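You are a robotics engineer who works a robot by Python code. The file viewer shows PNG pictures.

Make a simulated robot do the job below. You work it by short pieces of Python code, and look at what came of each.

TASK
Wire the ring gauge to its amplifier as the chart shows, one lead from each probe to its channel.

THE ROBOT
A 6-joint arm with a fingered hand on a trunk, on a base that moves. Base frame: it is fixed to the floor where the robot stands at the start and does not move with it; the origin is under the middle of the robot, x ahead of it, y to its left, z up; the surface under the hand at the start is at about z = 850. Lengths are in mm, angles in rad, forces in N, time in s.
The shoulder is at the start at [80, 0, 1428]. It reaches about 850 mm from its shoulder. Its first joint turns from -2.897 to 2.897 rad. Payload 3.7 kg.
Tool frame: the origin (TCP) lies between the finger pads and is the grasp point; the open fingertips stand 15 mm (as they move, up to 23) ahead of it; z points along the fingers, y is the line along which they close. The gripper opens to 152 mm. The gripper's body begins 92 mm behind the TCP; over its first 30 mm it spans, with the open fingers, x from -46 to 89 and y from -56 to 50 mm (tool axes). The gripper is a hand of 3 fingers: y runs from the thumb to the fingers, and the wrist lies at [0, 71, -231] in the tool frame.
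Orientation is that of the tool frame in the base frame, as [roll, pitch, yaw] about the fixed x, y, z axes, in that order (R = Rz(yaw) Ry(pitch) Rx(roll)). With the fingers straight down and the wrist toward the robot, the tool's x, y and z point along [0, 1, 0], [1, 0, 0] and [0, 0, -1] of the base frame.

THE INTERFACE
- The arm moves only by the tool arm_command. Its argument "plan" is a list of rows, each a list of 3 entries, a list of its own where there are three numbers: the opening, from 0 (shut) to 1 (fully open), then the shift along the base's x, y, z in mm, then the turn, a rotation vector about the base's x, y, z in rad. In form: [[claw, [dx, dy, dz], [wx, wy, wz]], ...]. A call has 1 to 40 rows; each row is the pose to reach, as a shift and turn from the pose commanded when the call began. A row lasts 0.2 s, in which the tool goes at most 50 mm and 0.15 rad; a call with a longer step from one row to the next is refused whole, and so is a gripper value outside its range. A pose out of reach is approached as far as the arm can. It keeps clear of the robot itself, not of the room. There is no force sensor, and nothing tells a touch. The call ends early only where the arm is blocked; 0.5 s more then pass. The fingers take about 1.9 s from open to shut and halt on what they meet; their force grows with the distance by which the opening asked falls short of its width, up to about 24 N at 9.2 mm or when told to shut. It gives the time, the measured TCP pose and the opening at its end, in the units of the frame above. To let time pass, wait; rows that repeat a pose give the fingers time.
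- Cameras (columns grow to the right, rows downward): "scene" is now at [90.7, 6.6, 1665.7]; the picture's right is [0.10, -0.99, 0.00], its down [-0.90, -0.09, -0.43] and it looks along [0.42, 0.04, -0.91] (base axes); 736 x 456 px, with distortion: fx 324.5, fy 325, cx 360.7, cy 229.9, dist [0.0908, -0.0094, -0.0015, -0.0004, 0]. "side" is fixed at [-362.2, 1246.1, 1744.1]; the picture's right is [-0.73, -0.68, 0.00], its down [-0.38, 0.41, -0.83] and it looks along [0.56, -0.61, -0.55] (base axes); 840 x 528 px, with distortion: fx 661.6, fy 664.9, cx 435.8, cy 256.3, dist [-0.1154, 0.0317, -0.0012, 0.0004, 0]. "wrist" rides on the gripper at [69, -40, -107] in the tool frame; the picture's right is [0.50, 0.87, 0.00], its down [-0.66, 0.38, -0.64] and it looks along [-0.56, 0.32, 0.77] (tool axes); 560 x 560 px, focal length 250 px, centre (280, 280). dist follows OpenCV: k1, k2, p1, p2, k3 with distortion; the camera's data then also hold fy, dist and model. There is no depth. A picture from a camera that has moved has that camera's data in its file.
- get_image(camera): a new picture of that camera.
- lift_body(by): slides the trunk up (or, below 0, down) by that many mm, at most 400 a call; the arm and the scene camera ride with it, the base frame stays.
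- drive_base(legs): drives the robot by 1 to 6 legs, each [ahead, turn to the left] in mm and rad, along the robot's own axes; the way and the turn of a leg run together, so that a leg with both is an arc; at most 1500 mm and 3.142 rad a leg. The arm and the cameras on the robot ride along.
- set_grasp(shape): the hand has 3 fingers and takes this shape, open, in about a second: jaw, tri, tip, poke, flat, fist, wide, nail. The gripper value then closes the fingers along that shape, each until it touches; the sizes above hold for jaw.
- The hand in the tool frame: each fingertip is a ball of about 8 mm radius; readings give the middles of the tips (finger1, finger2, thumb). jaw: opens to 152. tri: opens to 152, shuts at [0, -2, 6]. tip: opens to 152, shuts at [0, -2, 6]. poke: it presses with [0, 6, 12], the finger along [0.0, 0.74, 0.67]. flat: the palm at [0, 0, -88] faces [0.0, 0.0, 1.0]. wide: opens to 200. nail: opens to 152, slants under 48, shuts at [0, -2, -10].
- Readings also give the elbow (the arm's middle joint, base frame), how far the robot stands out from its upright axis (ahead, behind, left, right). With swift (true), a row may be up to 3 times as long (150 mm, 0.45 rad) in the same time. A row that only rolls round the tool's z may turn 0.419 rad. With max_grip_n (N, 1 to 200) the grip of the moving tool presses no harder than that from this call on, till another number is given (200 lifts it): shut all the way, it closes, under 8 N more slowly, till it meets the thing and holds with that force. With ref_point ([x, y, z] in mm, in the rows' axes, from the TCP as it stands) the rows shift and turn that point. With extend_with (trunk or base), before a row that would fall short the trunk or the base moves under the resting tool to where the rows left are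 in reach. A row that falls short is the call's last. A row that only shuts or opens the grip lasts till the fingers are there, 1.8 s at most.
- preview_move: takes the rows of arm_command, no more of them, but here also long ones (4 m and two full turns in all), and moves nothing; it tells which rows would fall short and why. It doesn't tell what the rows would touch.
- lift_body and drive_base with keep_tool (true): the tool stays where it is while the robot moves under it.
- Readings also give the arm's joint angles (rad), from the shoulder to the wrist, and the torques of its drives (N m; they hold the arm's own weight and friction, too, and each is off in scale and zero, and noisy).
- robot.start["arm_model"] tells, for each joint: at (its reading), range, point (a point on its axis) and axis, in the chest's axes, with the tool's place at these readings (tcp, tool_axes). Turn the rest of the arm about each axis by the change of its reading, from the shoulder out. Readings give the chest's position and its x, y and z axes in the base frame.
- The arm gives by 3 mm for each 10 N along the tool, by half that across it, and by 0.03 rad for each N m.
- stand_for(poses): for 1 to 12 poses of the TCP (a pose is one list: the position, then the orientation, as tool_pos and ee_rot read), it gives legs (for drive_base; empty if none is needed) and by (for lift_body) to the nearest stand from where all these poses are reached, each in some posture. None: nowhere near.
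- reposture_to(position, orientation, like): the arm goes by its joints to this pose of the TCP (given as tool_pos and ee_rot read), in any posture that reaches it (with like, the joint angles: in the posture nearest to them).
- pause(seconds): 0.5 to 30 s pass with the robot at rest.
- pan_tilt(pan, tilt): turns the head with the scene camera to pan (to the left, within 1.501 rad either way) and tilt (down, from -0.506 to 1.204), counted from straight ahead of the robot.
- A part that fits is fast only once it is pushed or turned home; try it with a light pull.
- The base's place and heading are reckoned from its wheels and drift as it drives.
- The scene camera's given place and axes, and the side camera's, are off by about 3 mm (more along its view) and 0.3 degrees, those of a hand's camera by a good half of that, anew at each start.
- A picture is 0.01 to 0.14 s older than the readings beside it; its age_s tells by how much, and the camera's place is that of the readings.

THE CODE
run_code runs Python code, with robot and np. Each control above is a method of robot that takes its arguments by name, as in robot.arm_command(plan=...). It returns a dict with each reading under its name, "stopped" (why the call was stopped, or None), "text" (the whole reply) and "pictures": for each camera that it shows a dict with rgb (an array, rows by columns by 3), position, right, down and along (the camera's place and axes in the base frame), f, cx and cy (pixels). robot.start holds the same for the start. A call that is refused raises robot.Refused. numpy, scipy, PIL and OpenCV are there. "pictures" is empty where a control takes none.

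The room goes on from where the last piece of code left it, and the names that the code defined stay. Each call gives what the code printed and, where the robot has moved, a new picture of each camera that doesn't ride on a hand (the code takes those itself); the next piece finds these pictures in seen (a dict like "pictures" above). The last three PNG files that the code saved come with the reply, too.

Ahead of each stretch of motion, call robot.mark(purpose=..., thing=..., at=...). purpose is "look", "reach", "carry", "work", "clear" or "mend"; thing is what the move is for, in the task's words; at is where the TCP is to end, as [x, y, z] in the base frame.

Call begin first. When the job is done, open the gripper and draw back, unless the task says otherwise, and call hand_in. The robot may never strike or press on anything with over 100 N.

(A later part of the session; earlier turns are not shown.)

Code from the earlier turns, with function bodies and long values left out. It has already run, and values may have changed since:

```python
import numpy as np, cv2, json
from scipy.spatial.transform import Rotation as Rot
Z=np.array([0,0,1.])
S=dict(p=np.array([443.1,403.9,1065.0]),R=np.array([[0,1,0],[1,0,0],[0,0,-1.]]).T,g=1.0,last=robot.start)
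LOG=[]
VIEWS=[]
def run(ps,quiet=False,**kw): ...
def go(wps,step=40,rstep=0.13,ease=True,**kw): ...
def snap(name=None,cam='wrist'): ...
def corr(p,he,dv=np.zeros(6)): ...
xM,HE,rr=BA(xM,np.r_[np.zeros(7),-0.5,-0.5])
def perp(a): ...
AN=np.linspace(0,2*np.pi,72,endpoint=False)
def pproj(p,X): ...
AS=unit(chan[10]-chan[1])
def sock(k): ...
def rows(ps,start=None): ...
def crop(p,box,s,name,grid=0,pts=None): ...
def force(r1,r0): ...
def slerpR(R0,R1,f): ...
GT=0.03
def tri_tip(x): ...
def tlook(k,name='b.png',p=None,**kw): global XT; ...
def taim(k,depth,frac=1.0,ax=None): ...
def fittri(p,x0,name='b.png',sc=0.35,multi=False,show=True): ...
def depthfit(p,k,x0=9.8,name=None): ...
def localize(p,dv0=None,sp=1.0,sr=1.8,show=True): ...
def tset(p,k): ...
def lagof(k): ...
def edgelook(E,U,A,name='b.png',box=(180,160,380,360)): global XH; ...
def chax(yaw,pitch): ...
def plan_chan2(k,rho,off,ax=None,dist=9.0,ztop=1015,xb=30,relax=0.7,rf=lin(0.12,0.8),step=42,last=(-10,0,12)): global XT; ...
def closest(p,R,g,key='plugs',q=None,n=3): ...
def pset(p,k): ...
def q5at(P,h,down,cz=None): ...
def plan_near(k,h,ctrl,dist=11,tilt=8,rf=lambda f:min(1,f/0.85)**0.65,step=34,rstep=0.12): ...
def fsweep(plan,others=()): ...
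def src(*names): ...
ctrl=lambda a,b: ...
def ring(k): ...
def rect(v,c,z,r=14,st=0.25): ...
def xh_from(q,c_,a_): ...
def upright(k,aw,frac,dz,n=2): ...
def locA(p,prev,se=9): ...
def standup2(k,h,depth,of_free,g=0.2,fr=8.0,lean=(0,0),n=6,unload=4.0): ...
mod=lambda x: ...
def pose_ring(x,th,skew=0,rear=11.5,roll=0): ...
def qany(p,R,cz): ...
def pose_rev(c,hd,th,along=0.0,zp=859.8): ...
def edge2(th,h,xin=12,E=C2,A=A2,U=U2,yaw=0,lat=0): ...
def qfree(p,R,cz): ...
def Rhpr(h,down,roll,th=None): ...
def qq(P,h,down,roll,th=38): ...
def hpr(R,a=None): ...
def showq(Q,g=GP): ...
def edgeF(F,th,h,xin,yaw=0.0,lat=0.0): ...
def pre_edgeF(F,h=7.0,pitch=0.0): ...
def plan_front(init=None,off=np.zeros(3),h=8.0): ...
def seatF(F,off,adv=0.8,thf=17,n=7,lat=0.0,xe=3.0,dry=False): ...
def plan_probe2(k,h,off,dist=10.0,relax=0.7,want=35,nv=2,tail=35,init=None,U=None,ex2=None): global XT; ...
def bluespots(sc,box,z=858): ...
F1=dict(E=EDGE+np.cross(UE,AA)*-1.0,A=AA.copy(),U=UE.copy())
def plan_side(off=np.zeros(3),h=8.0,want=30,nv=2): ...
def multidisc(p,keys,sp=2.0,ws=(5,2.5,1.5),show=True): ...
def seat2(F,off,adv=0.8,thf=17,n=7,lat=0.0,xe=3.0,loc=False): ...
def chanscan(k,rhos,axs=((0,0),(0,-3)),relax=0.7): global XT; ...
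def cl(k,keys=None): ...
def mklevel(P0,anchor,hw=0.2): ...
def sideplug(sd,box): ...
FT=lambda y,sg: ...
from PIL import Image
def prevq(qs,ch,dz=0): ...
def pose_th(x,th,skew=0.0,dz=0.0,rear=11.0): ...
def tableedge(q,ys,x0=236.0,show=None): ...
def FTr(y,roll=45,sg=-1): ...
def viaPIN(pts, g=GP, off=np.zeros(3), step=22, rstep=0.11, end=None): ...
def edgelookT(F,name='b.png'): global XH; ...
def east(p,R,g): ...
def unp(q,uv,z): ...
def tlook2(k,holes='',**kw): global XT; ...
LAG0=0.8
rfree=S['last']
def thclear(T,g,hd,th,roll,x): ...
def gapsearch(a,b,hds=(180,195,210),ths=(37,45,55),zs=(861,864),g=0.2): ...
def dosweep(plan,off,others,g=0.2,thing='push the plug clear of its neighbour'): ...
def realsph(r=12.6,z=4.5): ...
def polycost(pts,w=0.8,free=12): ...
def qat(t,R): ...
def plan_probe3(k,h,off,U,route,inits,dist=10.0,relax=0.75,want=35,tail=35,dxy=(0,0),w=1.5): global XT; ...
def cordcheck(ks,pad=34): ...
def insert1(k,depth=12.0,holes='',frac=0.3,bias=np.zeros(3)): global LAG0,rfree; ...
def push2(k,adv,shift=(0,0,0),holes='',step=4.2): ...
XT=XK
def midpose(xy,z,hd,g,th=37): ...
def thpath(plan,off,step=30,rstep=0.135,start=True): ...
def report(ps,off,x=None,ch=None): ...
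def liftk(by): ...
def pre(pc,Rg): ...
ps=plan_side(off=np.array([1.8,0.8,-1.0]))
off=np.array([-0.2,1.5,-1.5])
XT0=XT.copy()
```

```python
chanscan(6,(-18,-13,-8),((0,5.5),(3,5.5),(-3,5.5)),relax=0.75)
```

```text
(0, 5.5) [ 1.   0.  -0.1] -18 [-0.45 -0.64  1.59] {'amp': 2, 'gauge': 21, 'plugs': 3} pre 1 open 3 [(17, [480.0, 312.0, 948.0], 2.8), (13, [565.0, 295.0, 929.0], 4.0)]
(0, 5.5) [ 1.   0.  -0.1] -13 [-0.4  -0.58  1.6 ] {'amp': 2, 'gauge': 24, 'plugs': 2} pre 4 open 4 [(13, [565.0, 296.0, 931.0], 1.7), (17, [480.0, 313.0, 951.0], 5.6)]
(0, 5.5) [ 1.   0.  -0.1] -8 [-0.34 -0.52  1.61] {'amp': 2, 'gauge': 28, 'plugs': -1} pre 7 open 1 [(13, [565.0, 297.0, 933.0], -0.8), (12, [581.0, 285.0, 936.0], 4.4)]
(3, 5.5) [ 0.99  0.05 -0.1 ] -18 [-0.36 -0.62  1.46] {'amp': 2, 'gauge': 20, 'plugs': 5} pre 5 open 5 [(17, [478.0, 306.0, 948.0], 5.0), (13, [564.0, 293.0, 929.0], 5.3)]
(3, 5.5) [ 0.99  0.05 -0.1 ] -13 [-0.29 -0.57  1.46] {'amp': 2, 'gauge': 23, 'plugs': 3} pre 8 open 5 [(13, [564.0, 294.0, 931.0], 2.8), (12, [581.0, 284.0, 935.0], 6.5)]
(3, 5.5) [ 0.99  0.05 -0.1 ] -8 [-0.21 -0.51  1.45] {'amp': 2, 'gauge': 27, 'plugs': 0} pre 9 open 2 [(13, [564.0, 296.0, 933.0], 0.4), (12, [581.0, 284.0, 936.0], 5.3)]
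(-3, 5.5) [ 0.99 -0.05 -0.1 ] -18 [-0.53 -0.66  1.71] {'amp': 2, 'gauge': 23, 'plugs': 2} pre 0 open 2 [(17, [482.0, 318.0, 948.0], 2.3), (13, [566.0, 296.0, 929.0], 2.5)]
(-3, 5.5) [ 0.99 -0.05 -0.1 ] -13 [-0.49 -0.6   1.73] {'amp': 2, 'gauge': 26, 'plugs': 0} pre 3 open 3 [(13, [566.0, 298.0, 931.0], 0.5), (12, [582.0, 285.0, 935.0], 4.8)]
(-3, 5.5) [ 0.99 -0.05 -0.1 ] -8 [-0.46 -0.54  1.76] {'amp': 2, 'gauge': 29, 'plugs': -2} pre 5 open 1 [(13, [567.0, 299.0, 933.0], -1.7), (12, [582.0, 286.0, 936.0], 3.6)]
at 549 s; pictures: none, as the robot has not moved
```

```python
XT=XT0.copy(); AXC=chax(1.5,5.5)
ps=plan_chan2(6,-16,np.array([0.5,0.3,-0.3]),ax=AXC,relax=0.75)
print(robot.preview_move(plan=rows(ps))['text'].split('\n')[0])
```

```text
rows 16 min clearance {'table': (63, 15), 'amp': (-2, 0), 'gauge': (18, 15), 'plugs': (4, 15), 'tip': (7, 0)}
  path (609, 108, 1015) (609, 108, 1016) (584, 106, 1021) (543, 130, 1023) (532, 167, 1019) (534, 207, 1010) (541, 243, 993) (551, 269, 964)
  q range [-0.78 -0.14  1.2  -0.4  -0.89  0.15] [ 0.02  0.24  1.77  1.72 -0.57  1.56]
   amp [-1, -1, -1, 2, 7, 30, 42, 48, 51, 50, 47, 42, 38, 34, 27, 20]
   tip [6, 7, 7, 12, 12, 17, 27, 33, 35, 35, 33, 30, 26, 22, 15, 8]
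   plugs [73, 74, 74, 79, 78, 74, 70, 64, 58, 53, 51, 52, 46, 34, 15, 4]
   chart [99, 99, 99, 99, 99, 99, 99, 99, 99, 99, 99, 99, 99, 99, 99, 99]
   gauge [99, 99, 99, 99, 99, 99, 99, 99, 99, 99, 96, 84, 69, 54, 32, 17]
   [ 1.72  1.71  1.71  1.7   1.68  1.61  1.43  1.2   0.92  0.6   0.31  0.07 -0.12 -0.26 -0.37 -0.4 ] [-0.88 -0.88 -0.88 -0.89 -0.88 -0.83 -0.74 -0.66 -0.59 -0.57 -0.59 -0.63 -0.69 -0.73 -0.72 -0.65]
every row is in reach
at 549 s; pictures: scene, side
```

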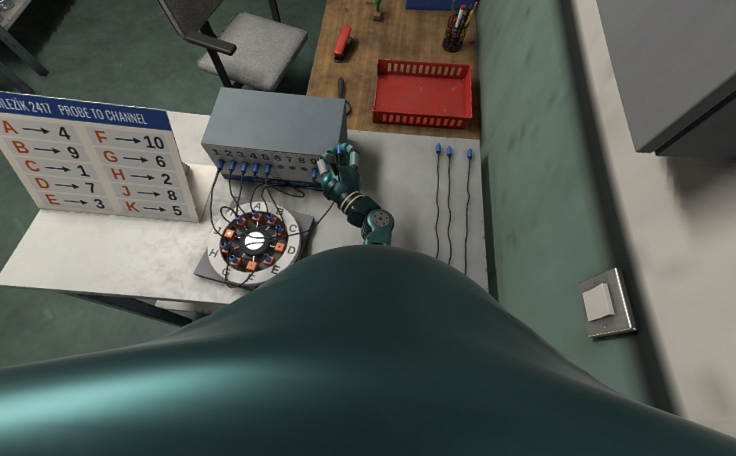

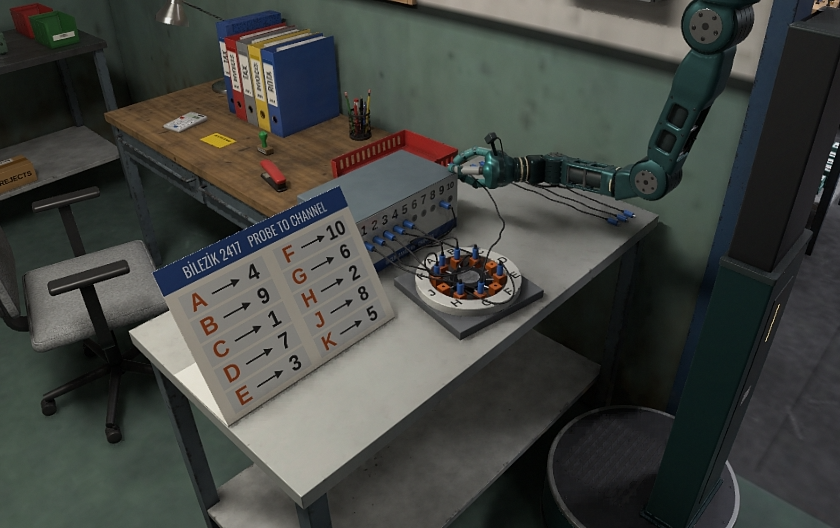

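```python
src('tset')
robot.mark(purpose='carry',thing='plug of the lead from probe G to channel 6',at=ps[-1][0].tolist())
r=run(ps,max_grip_n=18); print(r['fingertips'])
d,aw=tlook(6,multi=True)
try: cl(6)
except Exception as e: print(e)
Image.fromarray(VIEWS[-1]['rgb']).resize((1120,1120),Image.LANCZOS).save('c.png')
```

```text
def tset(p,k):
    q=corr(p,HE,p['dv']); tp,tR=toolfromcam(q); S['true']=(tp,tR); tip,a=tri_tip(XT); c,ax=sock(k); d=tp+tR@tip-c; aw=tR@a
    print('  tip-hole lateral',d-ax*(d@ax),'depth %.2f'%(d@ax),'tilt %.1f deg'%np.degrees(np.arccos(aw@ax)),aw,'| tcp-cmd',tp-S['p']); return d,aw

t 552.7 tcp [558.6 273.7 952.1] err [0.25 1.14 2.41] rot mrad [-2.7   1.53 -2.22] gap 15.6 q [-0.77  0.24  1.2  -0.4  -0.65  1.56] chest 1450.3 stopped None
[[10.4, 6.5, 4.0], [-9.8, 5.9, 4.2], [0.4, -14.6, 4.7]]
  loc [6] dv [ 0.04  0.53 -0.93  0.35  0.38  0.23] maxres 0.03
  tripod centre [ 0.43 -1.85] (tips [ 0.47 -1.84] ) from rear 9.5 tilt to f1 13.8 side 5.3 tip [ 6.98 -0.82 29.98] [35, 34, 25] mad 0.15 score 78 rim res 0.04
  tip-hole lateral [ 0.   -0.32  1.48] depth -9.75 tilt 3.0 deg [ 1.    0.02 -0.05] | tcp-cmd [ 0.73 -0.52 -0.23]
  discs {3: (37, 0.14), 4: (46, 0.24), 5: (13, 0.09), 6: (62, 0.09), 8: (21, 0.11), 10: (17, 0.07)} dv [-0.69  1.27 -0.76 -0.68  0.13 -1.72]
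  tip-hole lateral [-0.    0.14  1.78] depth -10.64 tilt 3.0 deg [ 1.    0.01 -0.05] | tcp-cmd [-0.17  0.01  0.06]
at 553 s; pictures: scene, side, b.png, c.png
```

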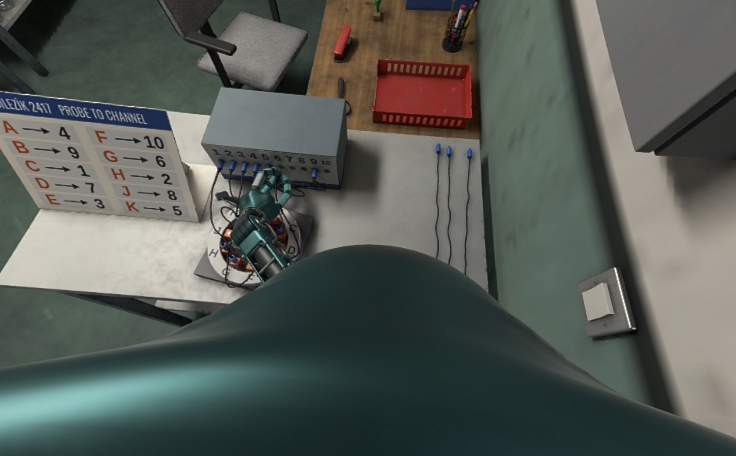

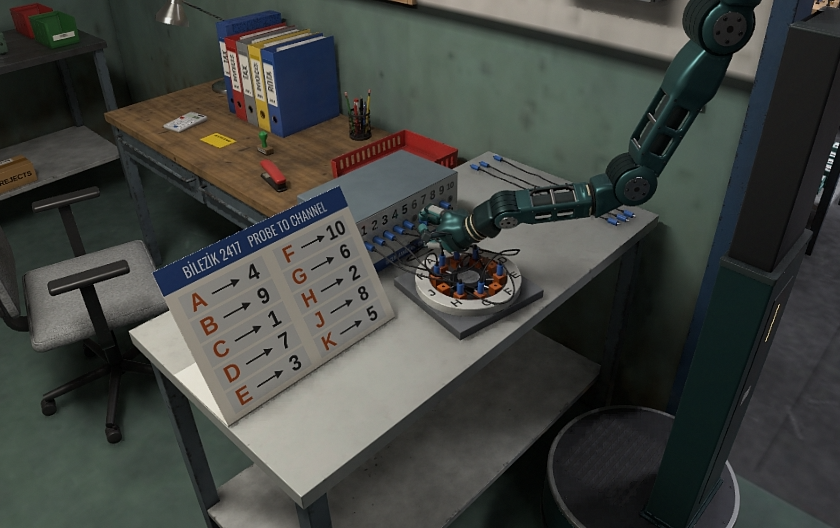

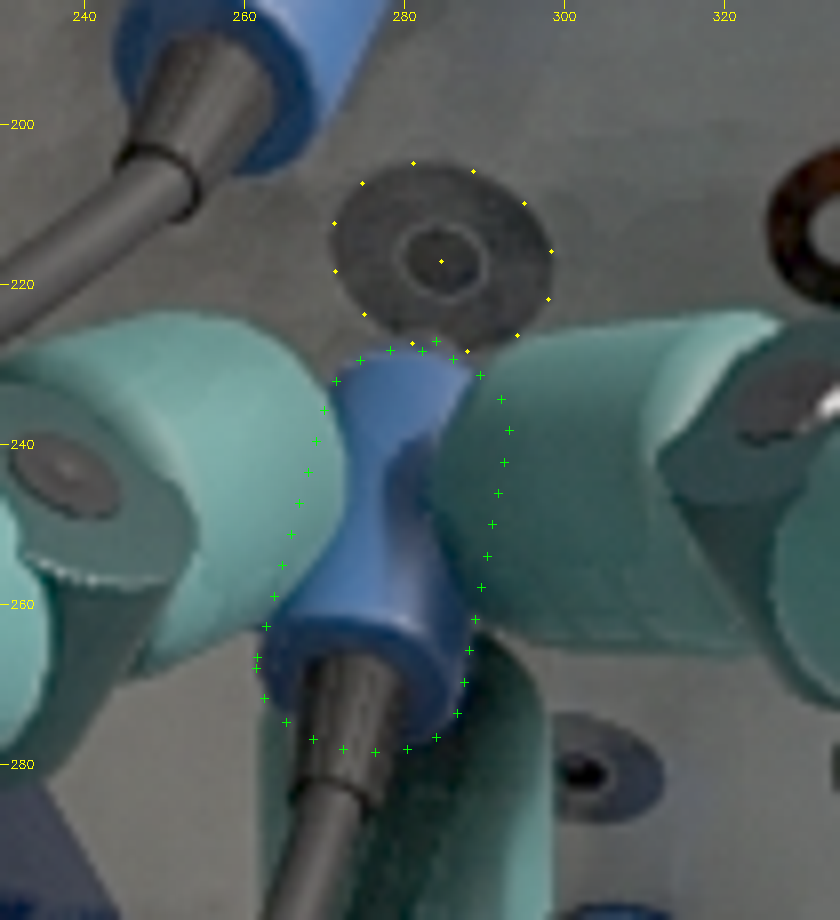

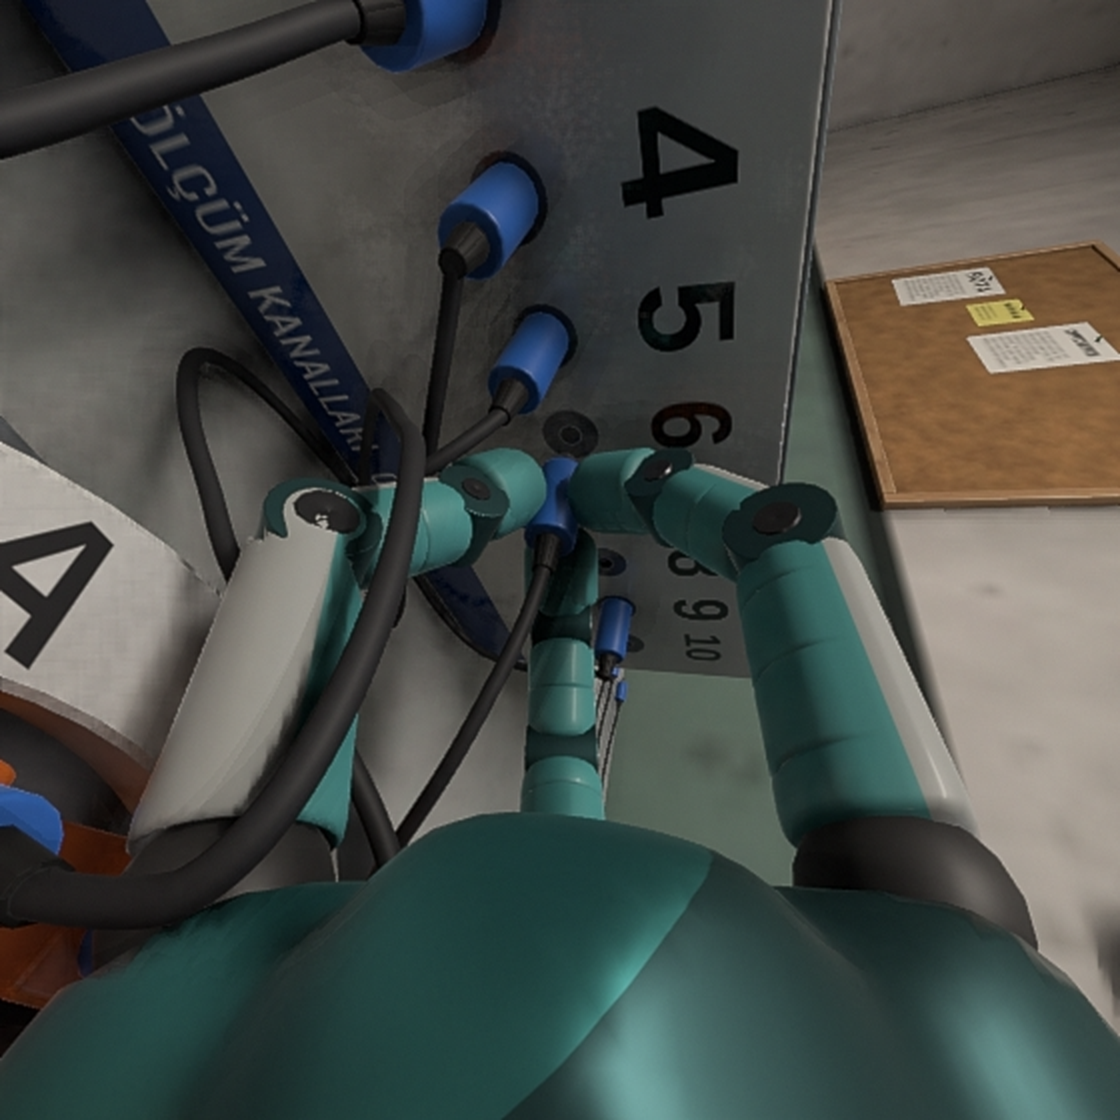

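```python
def clook(k,keys=None):
    global XT
    p=snap(); localize(p); XT=fittri(p,XT,name=None,multi=True)
    multidisc(p,keys or [j for j in range(max(1,k-3),min(10,k+4)+1)],sp=1.3,ws=(4,2,1.5)); d,aw=tset(p,k)
    q=corr(p,HE,p['dv']); c,ax=sock(k); e1,e2=perp(ax); q2=dict(q); q2['rgb']=np.clip((p['rgb'].astype(float)/255)**0.7*255,0,255).astype(np.uint8)
    crop(q2,(200,150,360,320),6,'b.png',20,pproj(q,[sock(j)[0]+9*(np.cos(t)*e1+np.sin(t)*e2) for t in AN[::6] for j in range(max(1,k-1),min(10,k+2)+1)]+[c]))
    return d,aw
pn,Rn=taim(6,-3.0,frac=0.0); r=go([(pn,Rn,GT)],step=6,rstep=0.06,ease=False); d,aw=clook(6)
```

```text
t 553.7 tcp [564.8 273.7 949.5] err [-1.19  1.28  1.58] rot mrad [-1.1  14.09  3.03] gap 15.0 q [-0.76  0.26  1.18 -0.37 -0.65  1.53] chest 1449.6 stopped None
  loc: none
  tripod centre [ 0.39 -1.86] (tips [ 0.47 -1.84] ) from rear 9.5 tilt to f1 13.1 side 4.7 tip [ 6.51 -0.77 30.03] [32, 31, 25] mad 0.16 score 72 rim res 0.07
  discs {3: (43, 0.13), 4: (48, 0.23), 5: (13, 0.21), 6: (45, 0.14), 8: (24, 0.09), 10: (18, 0.09)} dv [-0.5   0.11 -0.03 -0.68 -0.1  -1.97]
  tip-hole lateral [-0.    0.55 -0.87] depth -5.43 tilt 4.2 deg [ 1.    0.   -0.07] | tcp-cmd [-2.47  0.8  -0.15]
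at 554 s; pictures: scene, side, b.png
```

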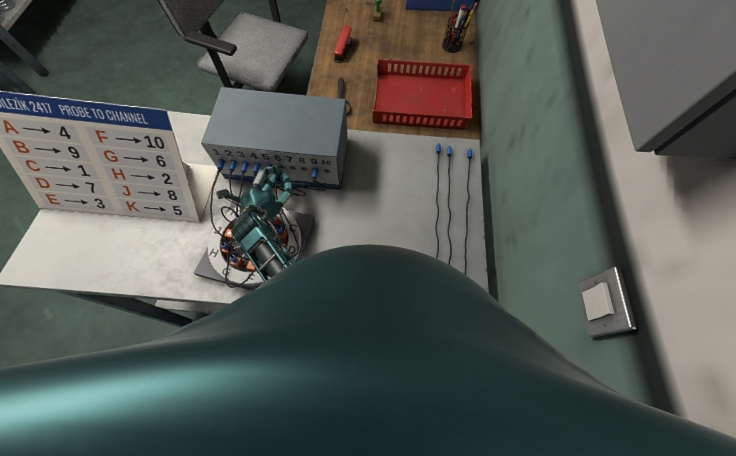

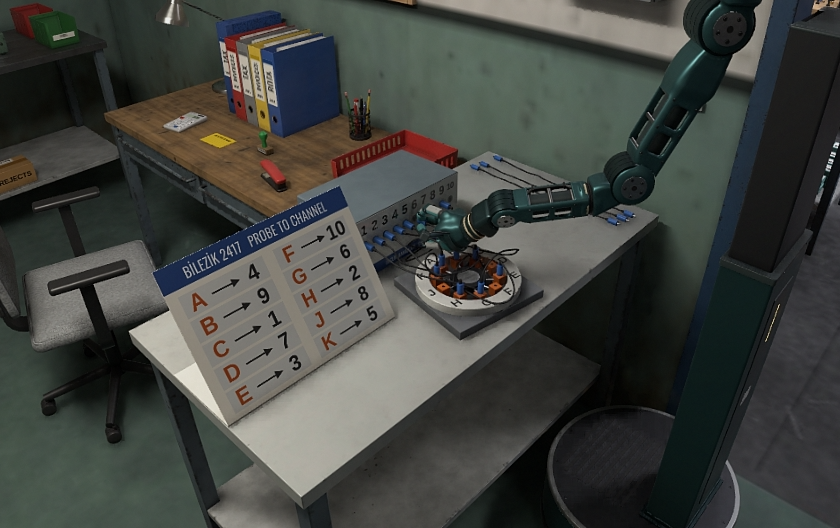

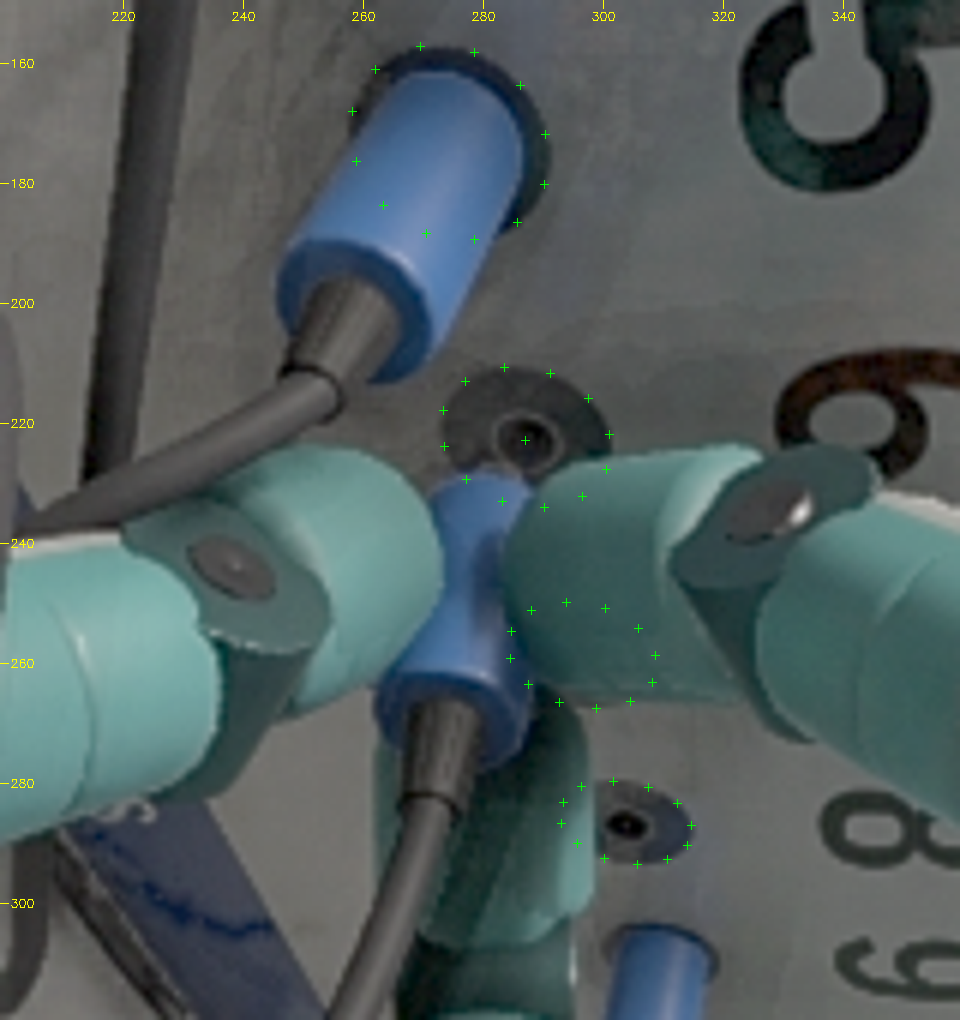

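```python
tp,tR=S['true']; print(closest(tp,tR,0.06,n=4)[0]); print(force(S['last'],LOG[-2]))
for k in 'ABC':
    c,ax=sock(k); top=c+Z*34; print(k,(tR.T@(top-tp)).round(1))
a=snap(cam='side'); Image.fromarray(np.clip((a['rgb'][200:300,400:530].astype(float)/255)**0.7*255,0,255).astype(np.uint8)).resize((1430,1100),Image.LANCZOS).save('a.png')
Image.fromarray(np.clip((VIEWS[-2 if 'dv' not in VIEWS[-1] else -1]['rgb'].astype(float)/255)**0.7*255,0,255).astype(np.uint8)).resize((1120,1120),Image.LANCZOS).save('c.png')
```

```text
[(17, [465.0, 309.0, 951.0], 3.3), (12, [567.0, 283.0, 935.0], 8.4), (13, [550.0, 294.0, 930.0], 9.9), (18, [449.0, 290.0, 979.0], 14.4)]
[ 4.97  0.35 -0.91]
A [ -3.3 -56.5 -95.8]
B [-36.  -28.2 -96.8]
C [ -66.3  -10.7 -122.2]
at 554 s; pictures: a.png, c.png
```

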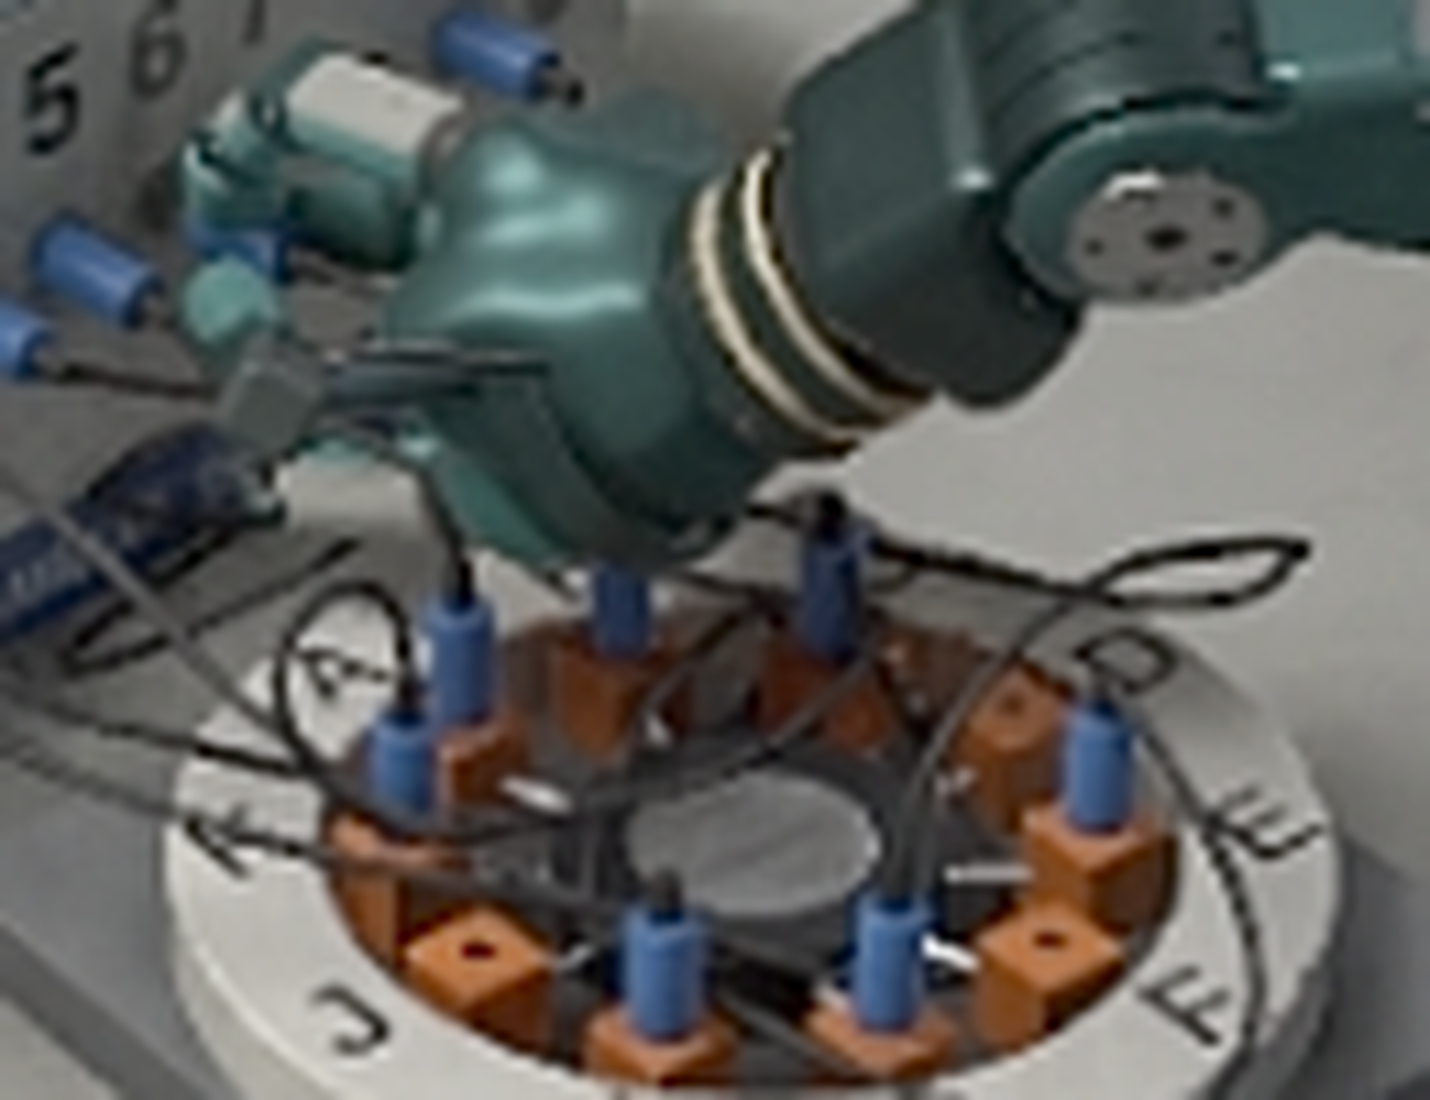

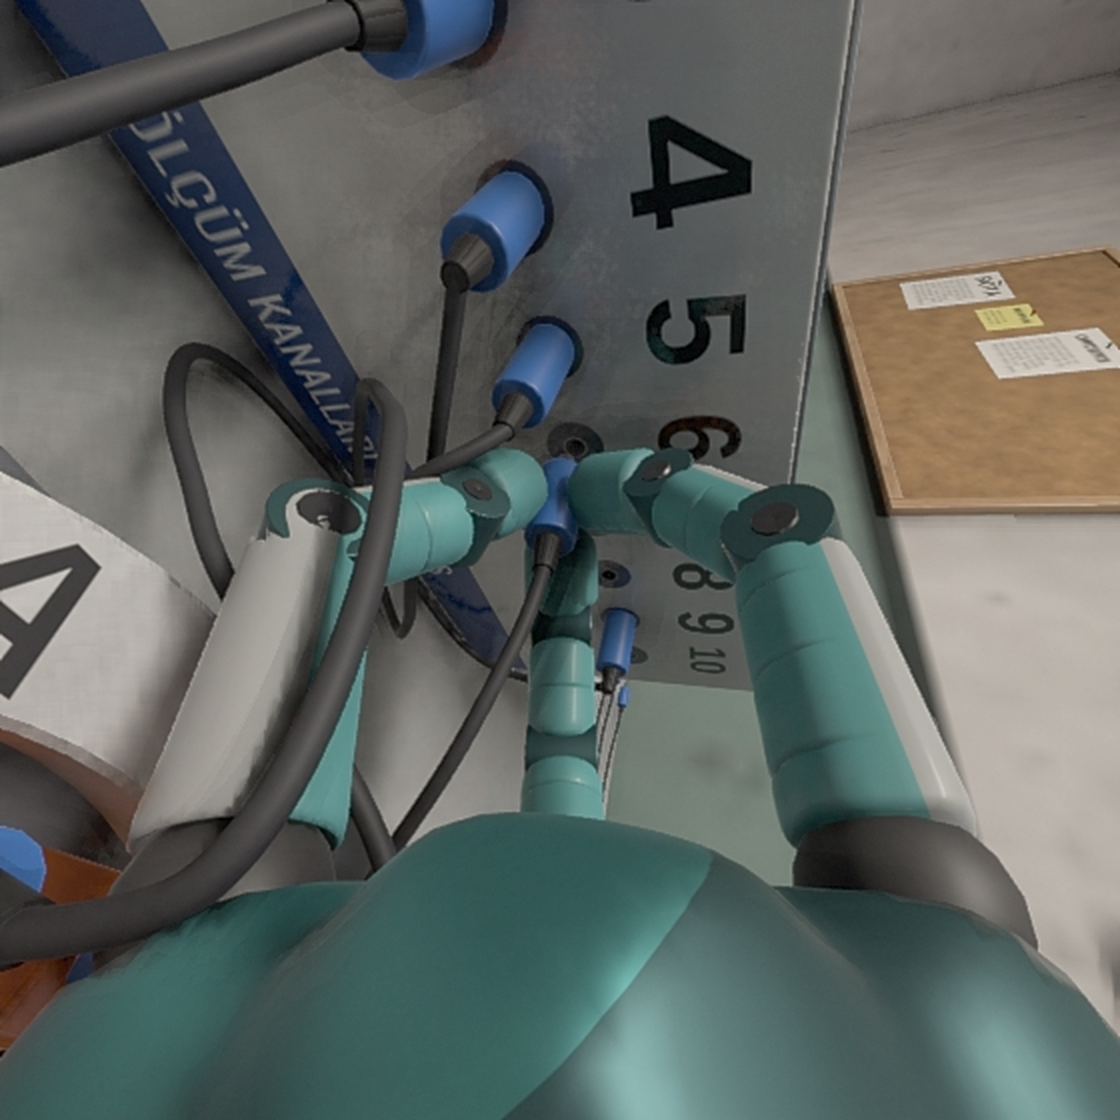

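```python
tp,tR=S['true']; tip,a=tri_tip(XT); c,ax=sock(6); e=np.array([0.0,0.4,-0.1])
Rn=Rot.from_rotvec(AS*np.radians(-3.0)).as_matrix()@S['R']; print((Rn@a).round(3),(S['R']@a).round(3),AS)
if (Rn@a)[2]>(S['R']@a)[2]: Rn=Rot.from_rotvec(AS*np.radians(3.0)).as_matrix()@S['R']
pn=c-ax*3.5-Rn@tip-e; print(pn-S['p'],(Rn@a).round(3))
r=run([(0.5*(S['p']+pn)+[-1,0,0.5],slerpR(S['R'],Rn,0.7),GT),(pn,Rn,GT)]); d,aw=clook(6); print(force(r,LOG[-3]))
```

```text
[ 0.99  0.   -0.11] [ 1.    0.   -0.06] [ 0. -1.  0.]
[-0.36 -0.14  1.95] [ 0.99  0.   -0.11]
t 554.5 tcp [565.6 273.3 948.9] err [-0.03  1.02 -0.96] rot mrad [ 1.59  2.47 -1.32] gap 15.0 q [-0.75  0.26  1.21 -0.3  -0.71  1.48] chest 1450.3 stopped None
  loc: none
  tripod centre [ 0.4  -1.83] (tips [ 0.47 -1.84] ) from rear 9.5 tilt to f1 13.4 side 4.7 tip [ 6.64 -0.64 30.01] [32, 36, 25] mad 0.13 score 80 rim res 0.06
  discs {3: (40, 0.2), 4: (49, 0.29), 5: (15, 0.17), 6: (50, 0.12), 8: (28, 0.09), 9: (7, 0.26), 10: (20, 0.06)} dv [ 0.2  -0.43 -0.11 -0.45 -0.03 -2.15]
  tip-hole lateral [ 0.   -0.91 -1.28] depth -4.74 tilt 6.2 deg [ 0.99  0.   -0.11] | tcp-cmd [-1.25 -0.36 -1.45]
[ 0.66 -1.44  3.46]
at 554 s; pictures: scene, side, b.png
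```

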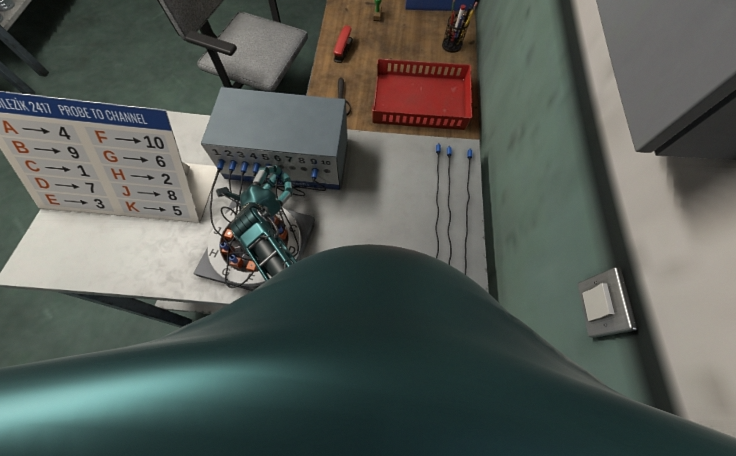

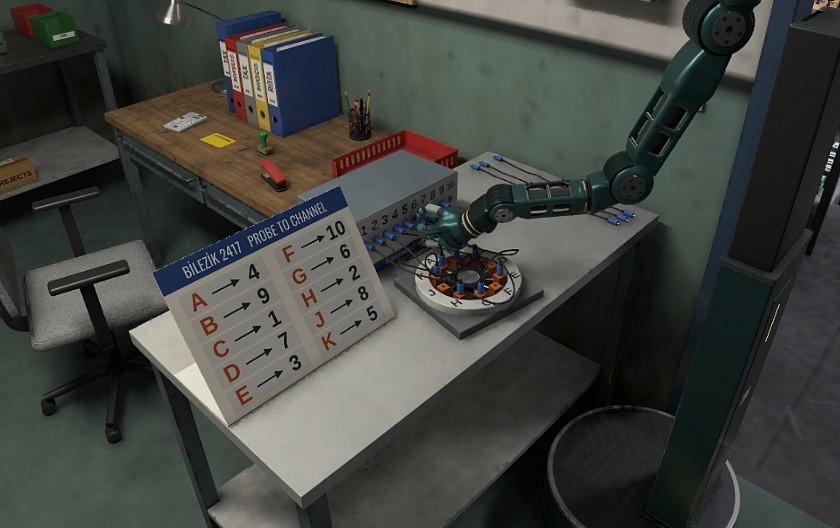

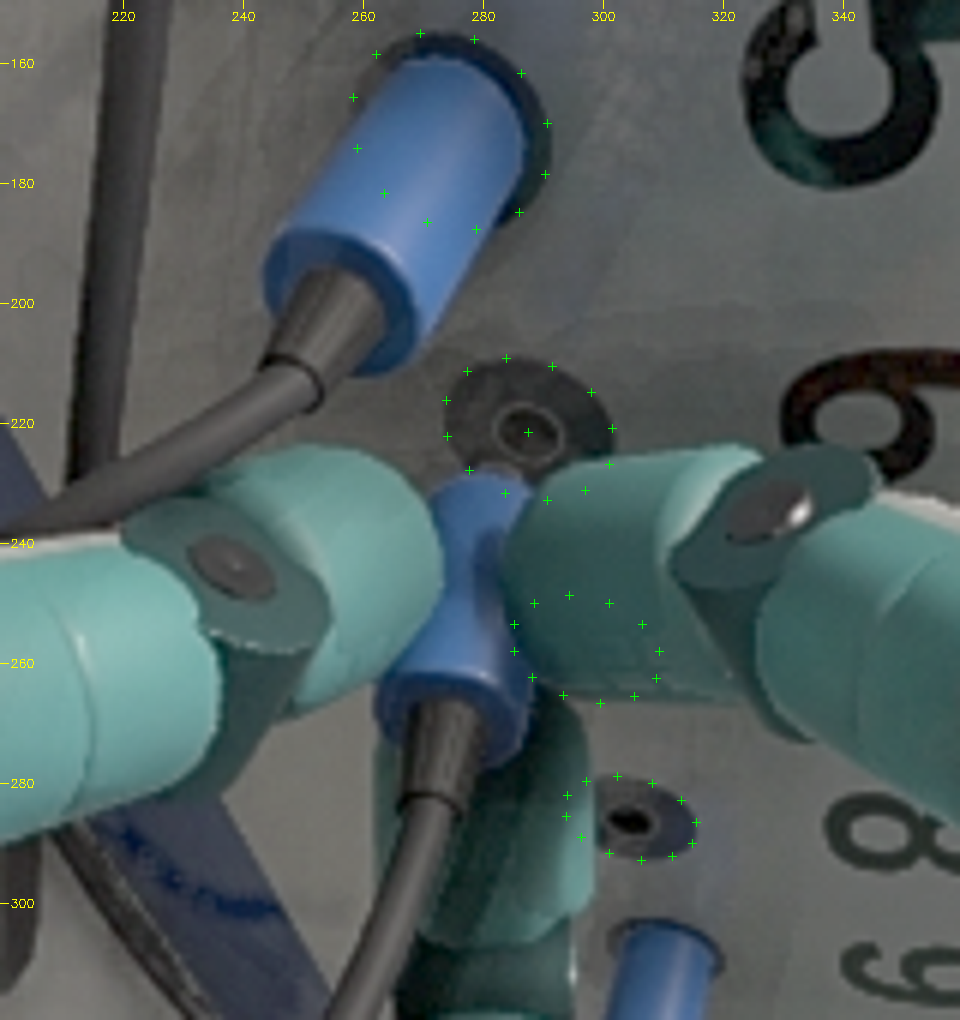

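```python
def cinsert(k,depth=9.0,bias=np.zeros(3),drop=0.0):
    global rfree,LAG0
    rfree=S['last']; LAG0=lagof(k); c,ax=sock(k)
    pa,Ra=taim(k,-1.5,frac=0); pb,Rb=taim(k,depth,frac=0)
    robot.mark(purpose='work',thing='push plug into channel '+str(k),at=pb.tolist())
    r=go([(pa+bias,Ra,GT),(pb+bias-Z*drop,Rb,GT)],step=3.6,ease=False); print('  force',force(r,rfree),'lag %.1f'%(lagof(k)-LAG0))
    d,aw=clook(k)
    try: depthfit(VIEWS[-1],k,x0=float(np.clip(d@ax,3,10)))
    except Exception as e: print(e)
    return d,aw
def cpush(k,adv,shift=(0,0,0)):
    c,ax=sock(k); r=go([(S['p']+np.array(shift,float)+ax*adv,S['R'],GT)],step=3.6,ease=False); print('  force',force(r,rfree),'lag %.1f'%(lagof(k)-LAG0))
    d,aw=clook(k)
    try: depthfit(VIEWS[-1],k,x0=float(np.clip(d@ax,3,10)))
    except Exception as e: print(e)
    return d,aw
d,aw=cinsert(6,8.0,drop=0.6)
```

```text
t 555.5 tcp [573.7 273.4 950. ] err [-4.67  0.21 -0.55] rot mrad [-2.4   3.32  3.05] gap 15.0 q [-0.73  0.28  1.18 -0.28 -0.7   1.45] chest 1451.0 stopped None
  force [ 7.09  0.69 -1.34] lag 4.6
  loc: none
  tripod centre [-0.42 -1.77] (tips [-0.64 -2.48] ) from rear 8.9 tilt to f1 15.4 side 4.7 tip [ 6.72 -0.12 30.33] [36, 38, 22] mad 0.14 score 84 rim res 0.05
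  discs {3: (45, 0.17), 4: (48, 0.29), 5: (15, 0.21), 6: (32, 0.07), 7: (13, 0.11), 8: (18, 0.08), 9: (6, 0.45), 10: (20, 0.07)} dv [ 0.43  0.64 -0.15  0.19 -0.08 -1.51]
  tip-hole lateral [ 0.   -0.04  0.42] depth 3.17 tilt 4.4 deg [ 1.    0.02 -0.08] | tcp-cmd [-6.47 -0.18 -0.74]
  socket 6 depth 3.16 tilt [-0.81 -4.76] off [0.06 0.15] [21, 19, 23] mad 0.13
at 556 s; pictures: scene, side, b.png
```

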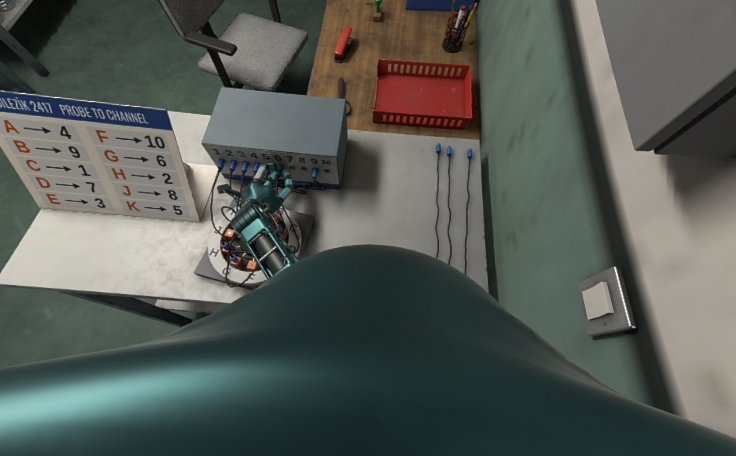

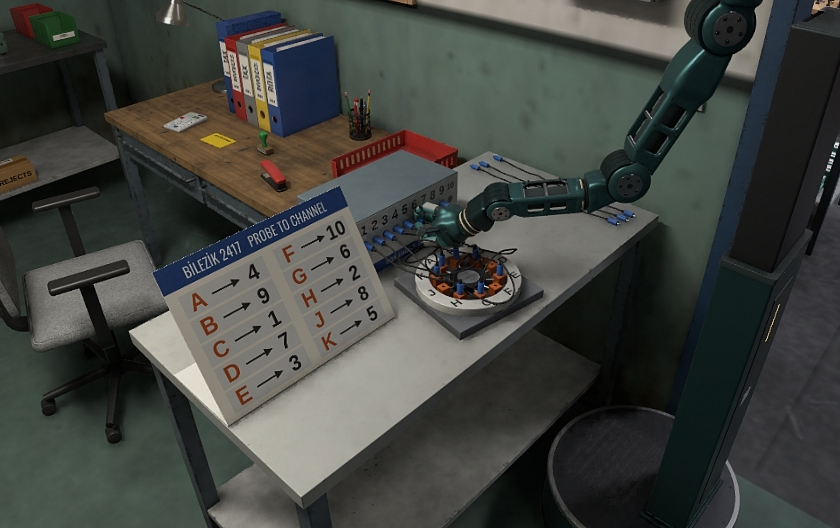

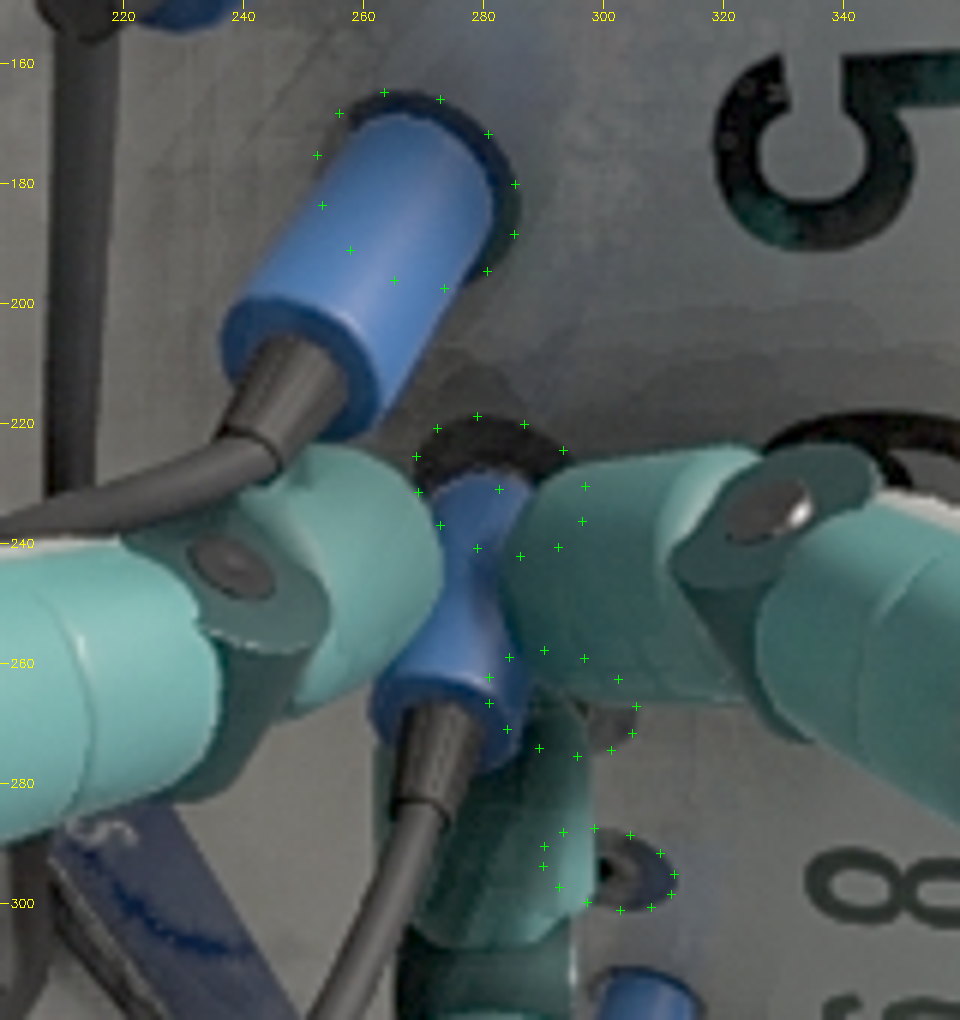

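```python
d,aw=cpush(6,7.0,shift=(0,0.2,-1.6))
```

```text
t 556.4 tcp [576.6 273.5 949.2] err [-8.77  0.1   0.25] rot mrad [-2.71  5.15  5.3 ] gap 15.4 q [-0.72  0.3   1.15 -0.27 -0.68  1.44] chest 1451.3 stopped None
  force [13.65  1.17 -4.14] lag 8.7
  loc: none
  tripod centre [-0.43 -1.87] (tips [-0.64 -2.48] ) from rear 9.2 tilt to f1 17.8 side 4.0 tip [ 7.39  0.52 29.77] [36, 33, 26] mad 0.19 score 79 rim res 0.15
  discs {3: (47, 0.14), 4: (50, 0.32), 5: (15, 0.19), 6: (25, 0.12), 7: (17, 0.09), 8: (19, 0.19), 9: (7, 0.38), 10: (20, 0.07)} dv [-0.71  0.07 -0.67  0.05  0.19 -2.83]
  tip-hole lateral [-0.    0.09  0.5 ] depth 7.18 tilt 2.3 deg [ 1.    0.02 -0.03] | tcp-cmd [-9.21 -0.46 -0.06]
  socket 6 depth 7.25 tilt [-1.36 -3.  ] off [0.06 0.16] [38, 32, 24] mad 0.21
at 556 s; pictures: scene, side, b.png
```

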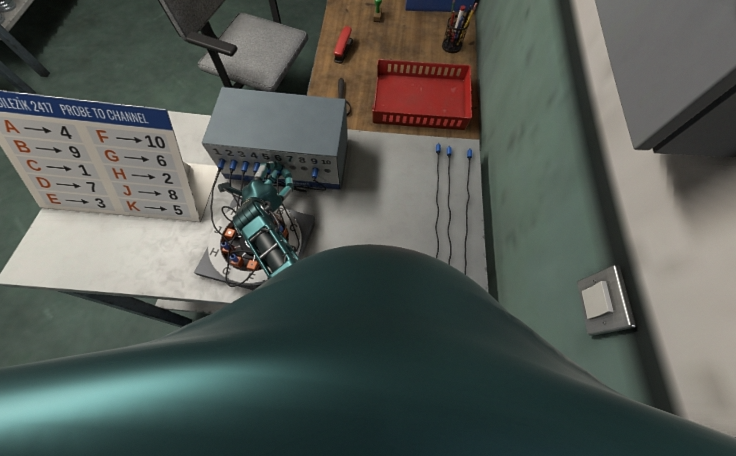

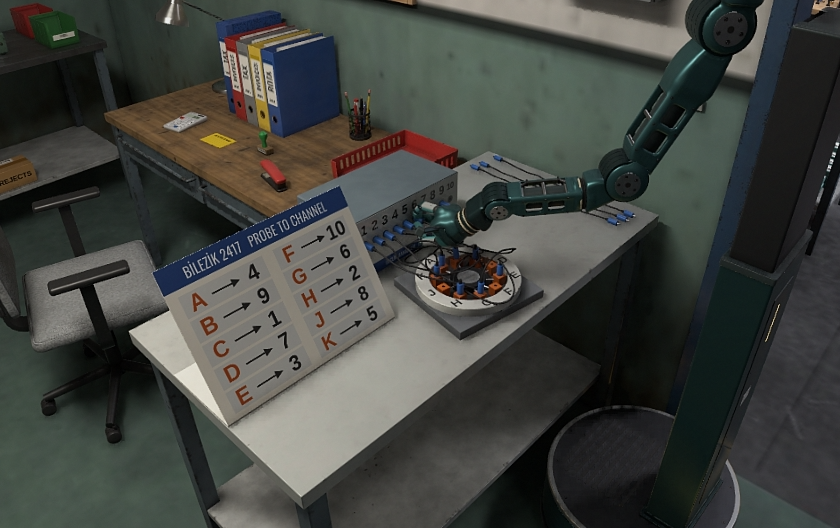

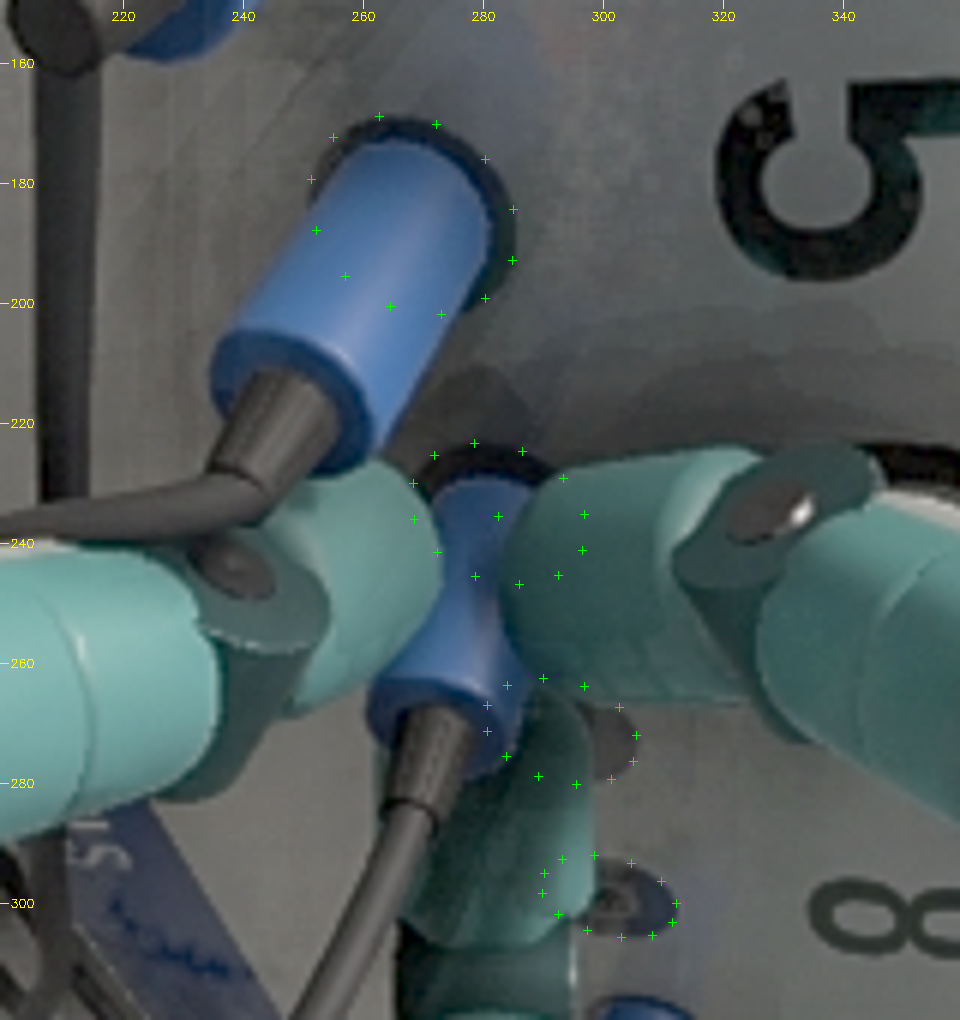

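```python
d,aw=cpush(6,2.6,shift=(0,0.4,-1.0))
```

```text
t 556.9 tcp [578.8 274.3 949. ] err [-9.17  0.5   1.05] rot mrad [-2.71  5.15  5.3 ] gap 15.4 q [-0.72  0.31  1.13 -0.27 -0.68  1.43] chest 1451.3 stopped None
  force [10.45  1.08 -3.77] lag 9.1
  loc: none
  tripod centre [-0.53 -1.8 ] (tips [-0.64 -2.48] ) from rear 9.1 tilt to f1 18.4 side 3.0 tip [ 7.3   1.15 29.86] [39, 34, 23] mad 0.22 score 79 rim res 0.17
  discs {3: (44, 0.16), 4: (46, 0.28), 5: (14, 0.23), 7: (21, 0.16), 8: (20, 0.14), 10: (20, 0.09)} dv [-0.06 -0.54 -1.34 -0.05  0.07 -2.24]
  tip-hole lateral [ 0.   -0.04  0.43] depth 9.65 tilt 1.1 deg [ 1.    0.01 -0.02] | tcp-cmd [-9.49 -0.51  0.48]
  socket 6 depth 9.63 tilt [-0.41 -2.04] off [0.08 0.13] [39, 32, 22] mad 0.23
at 557 s; pictures: scene, side, b.png
```

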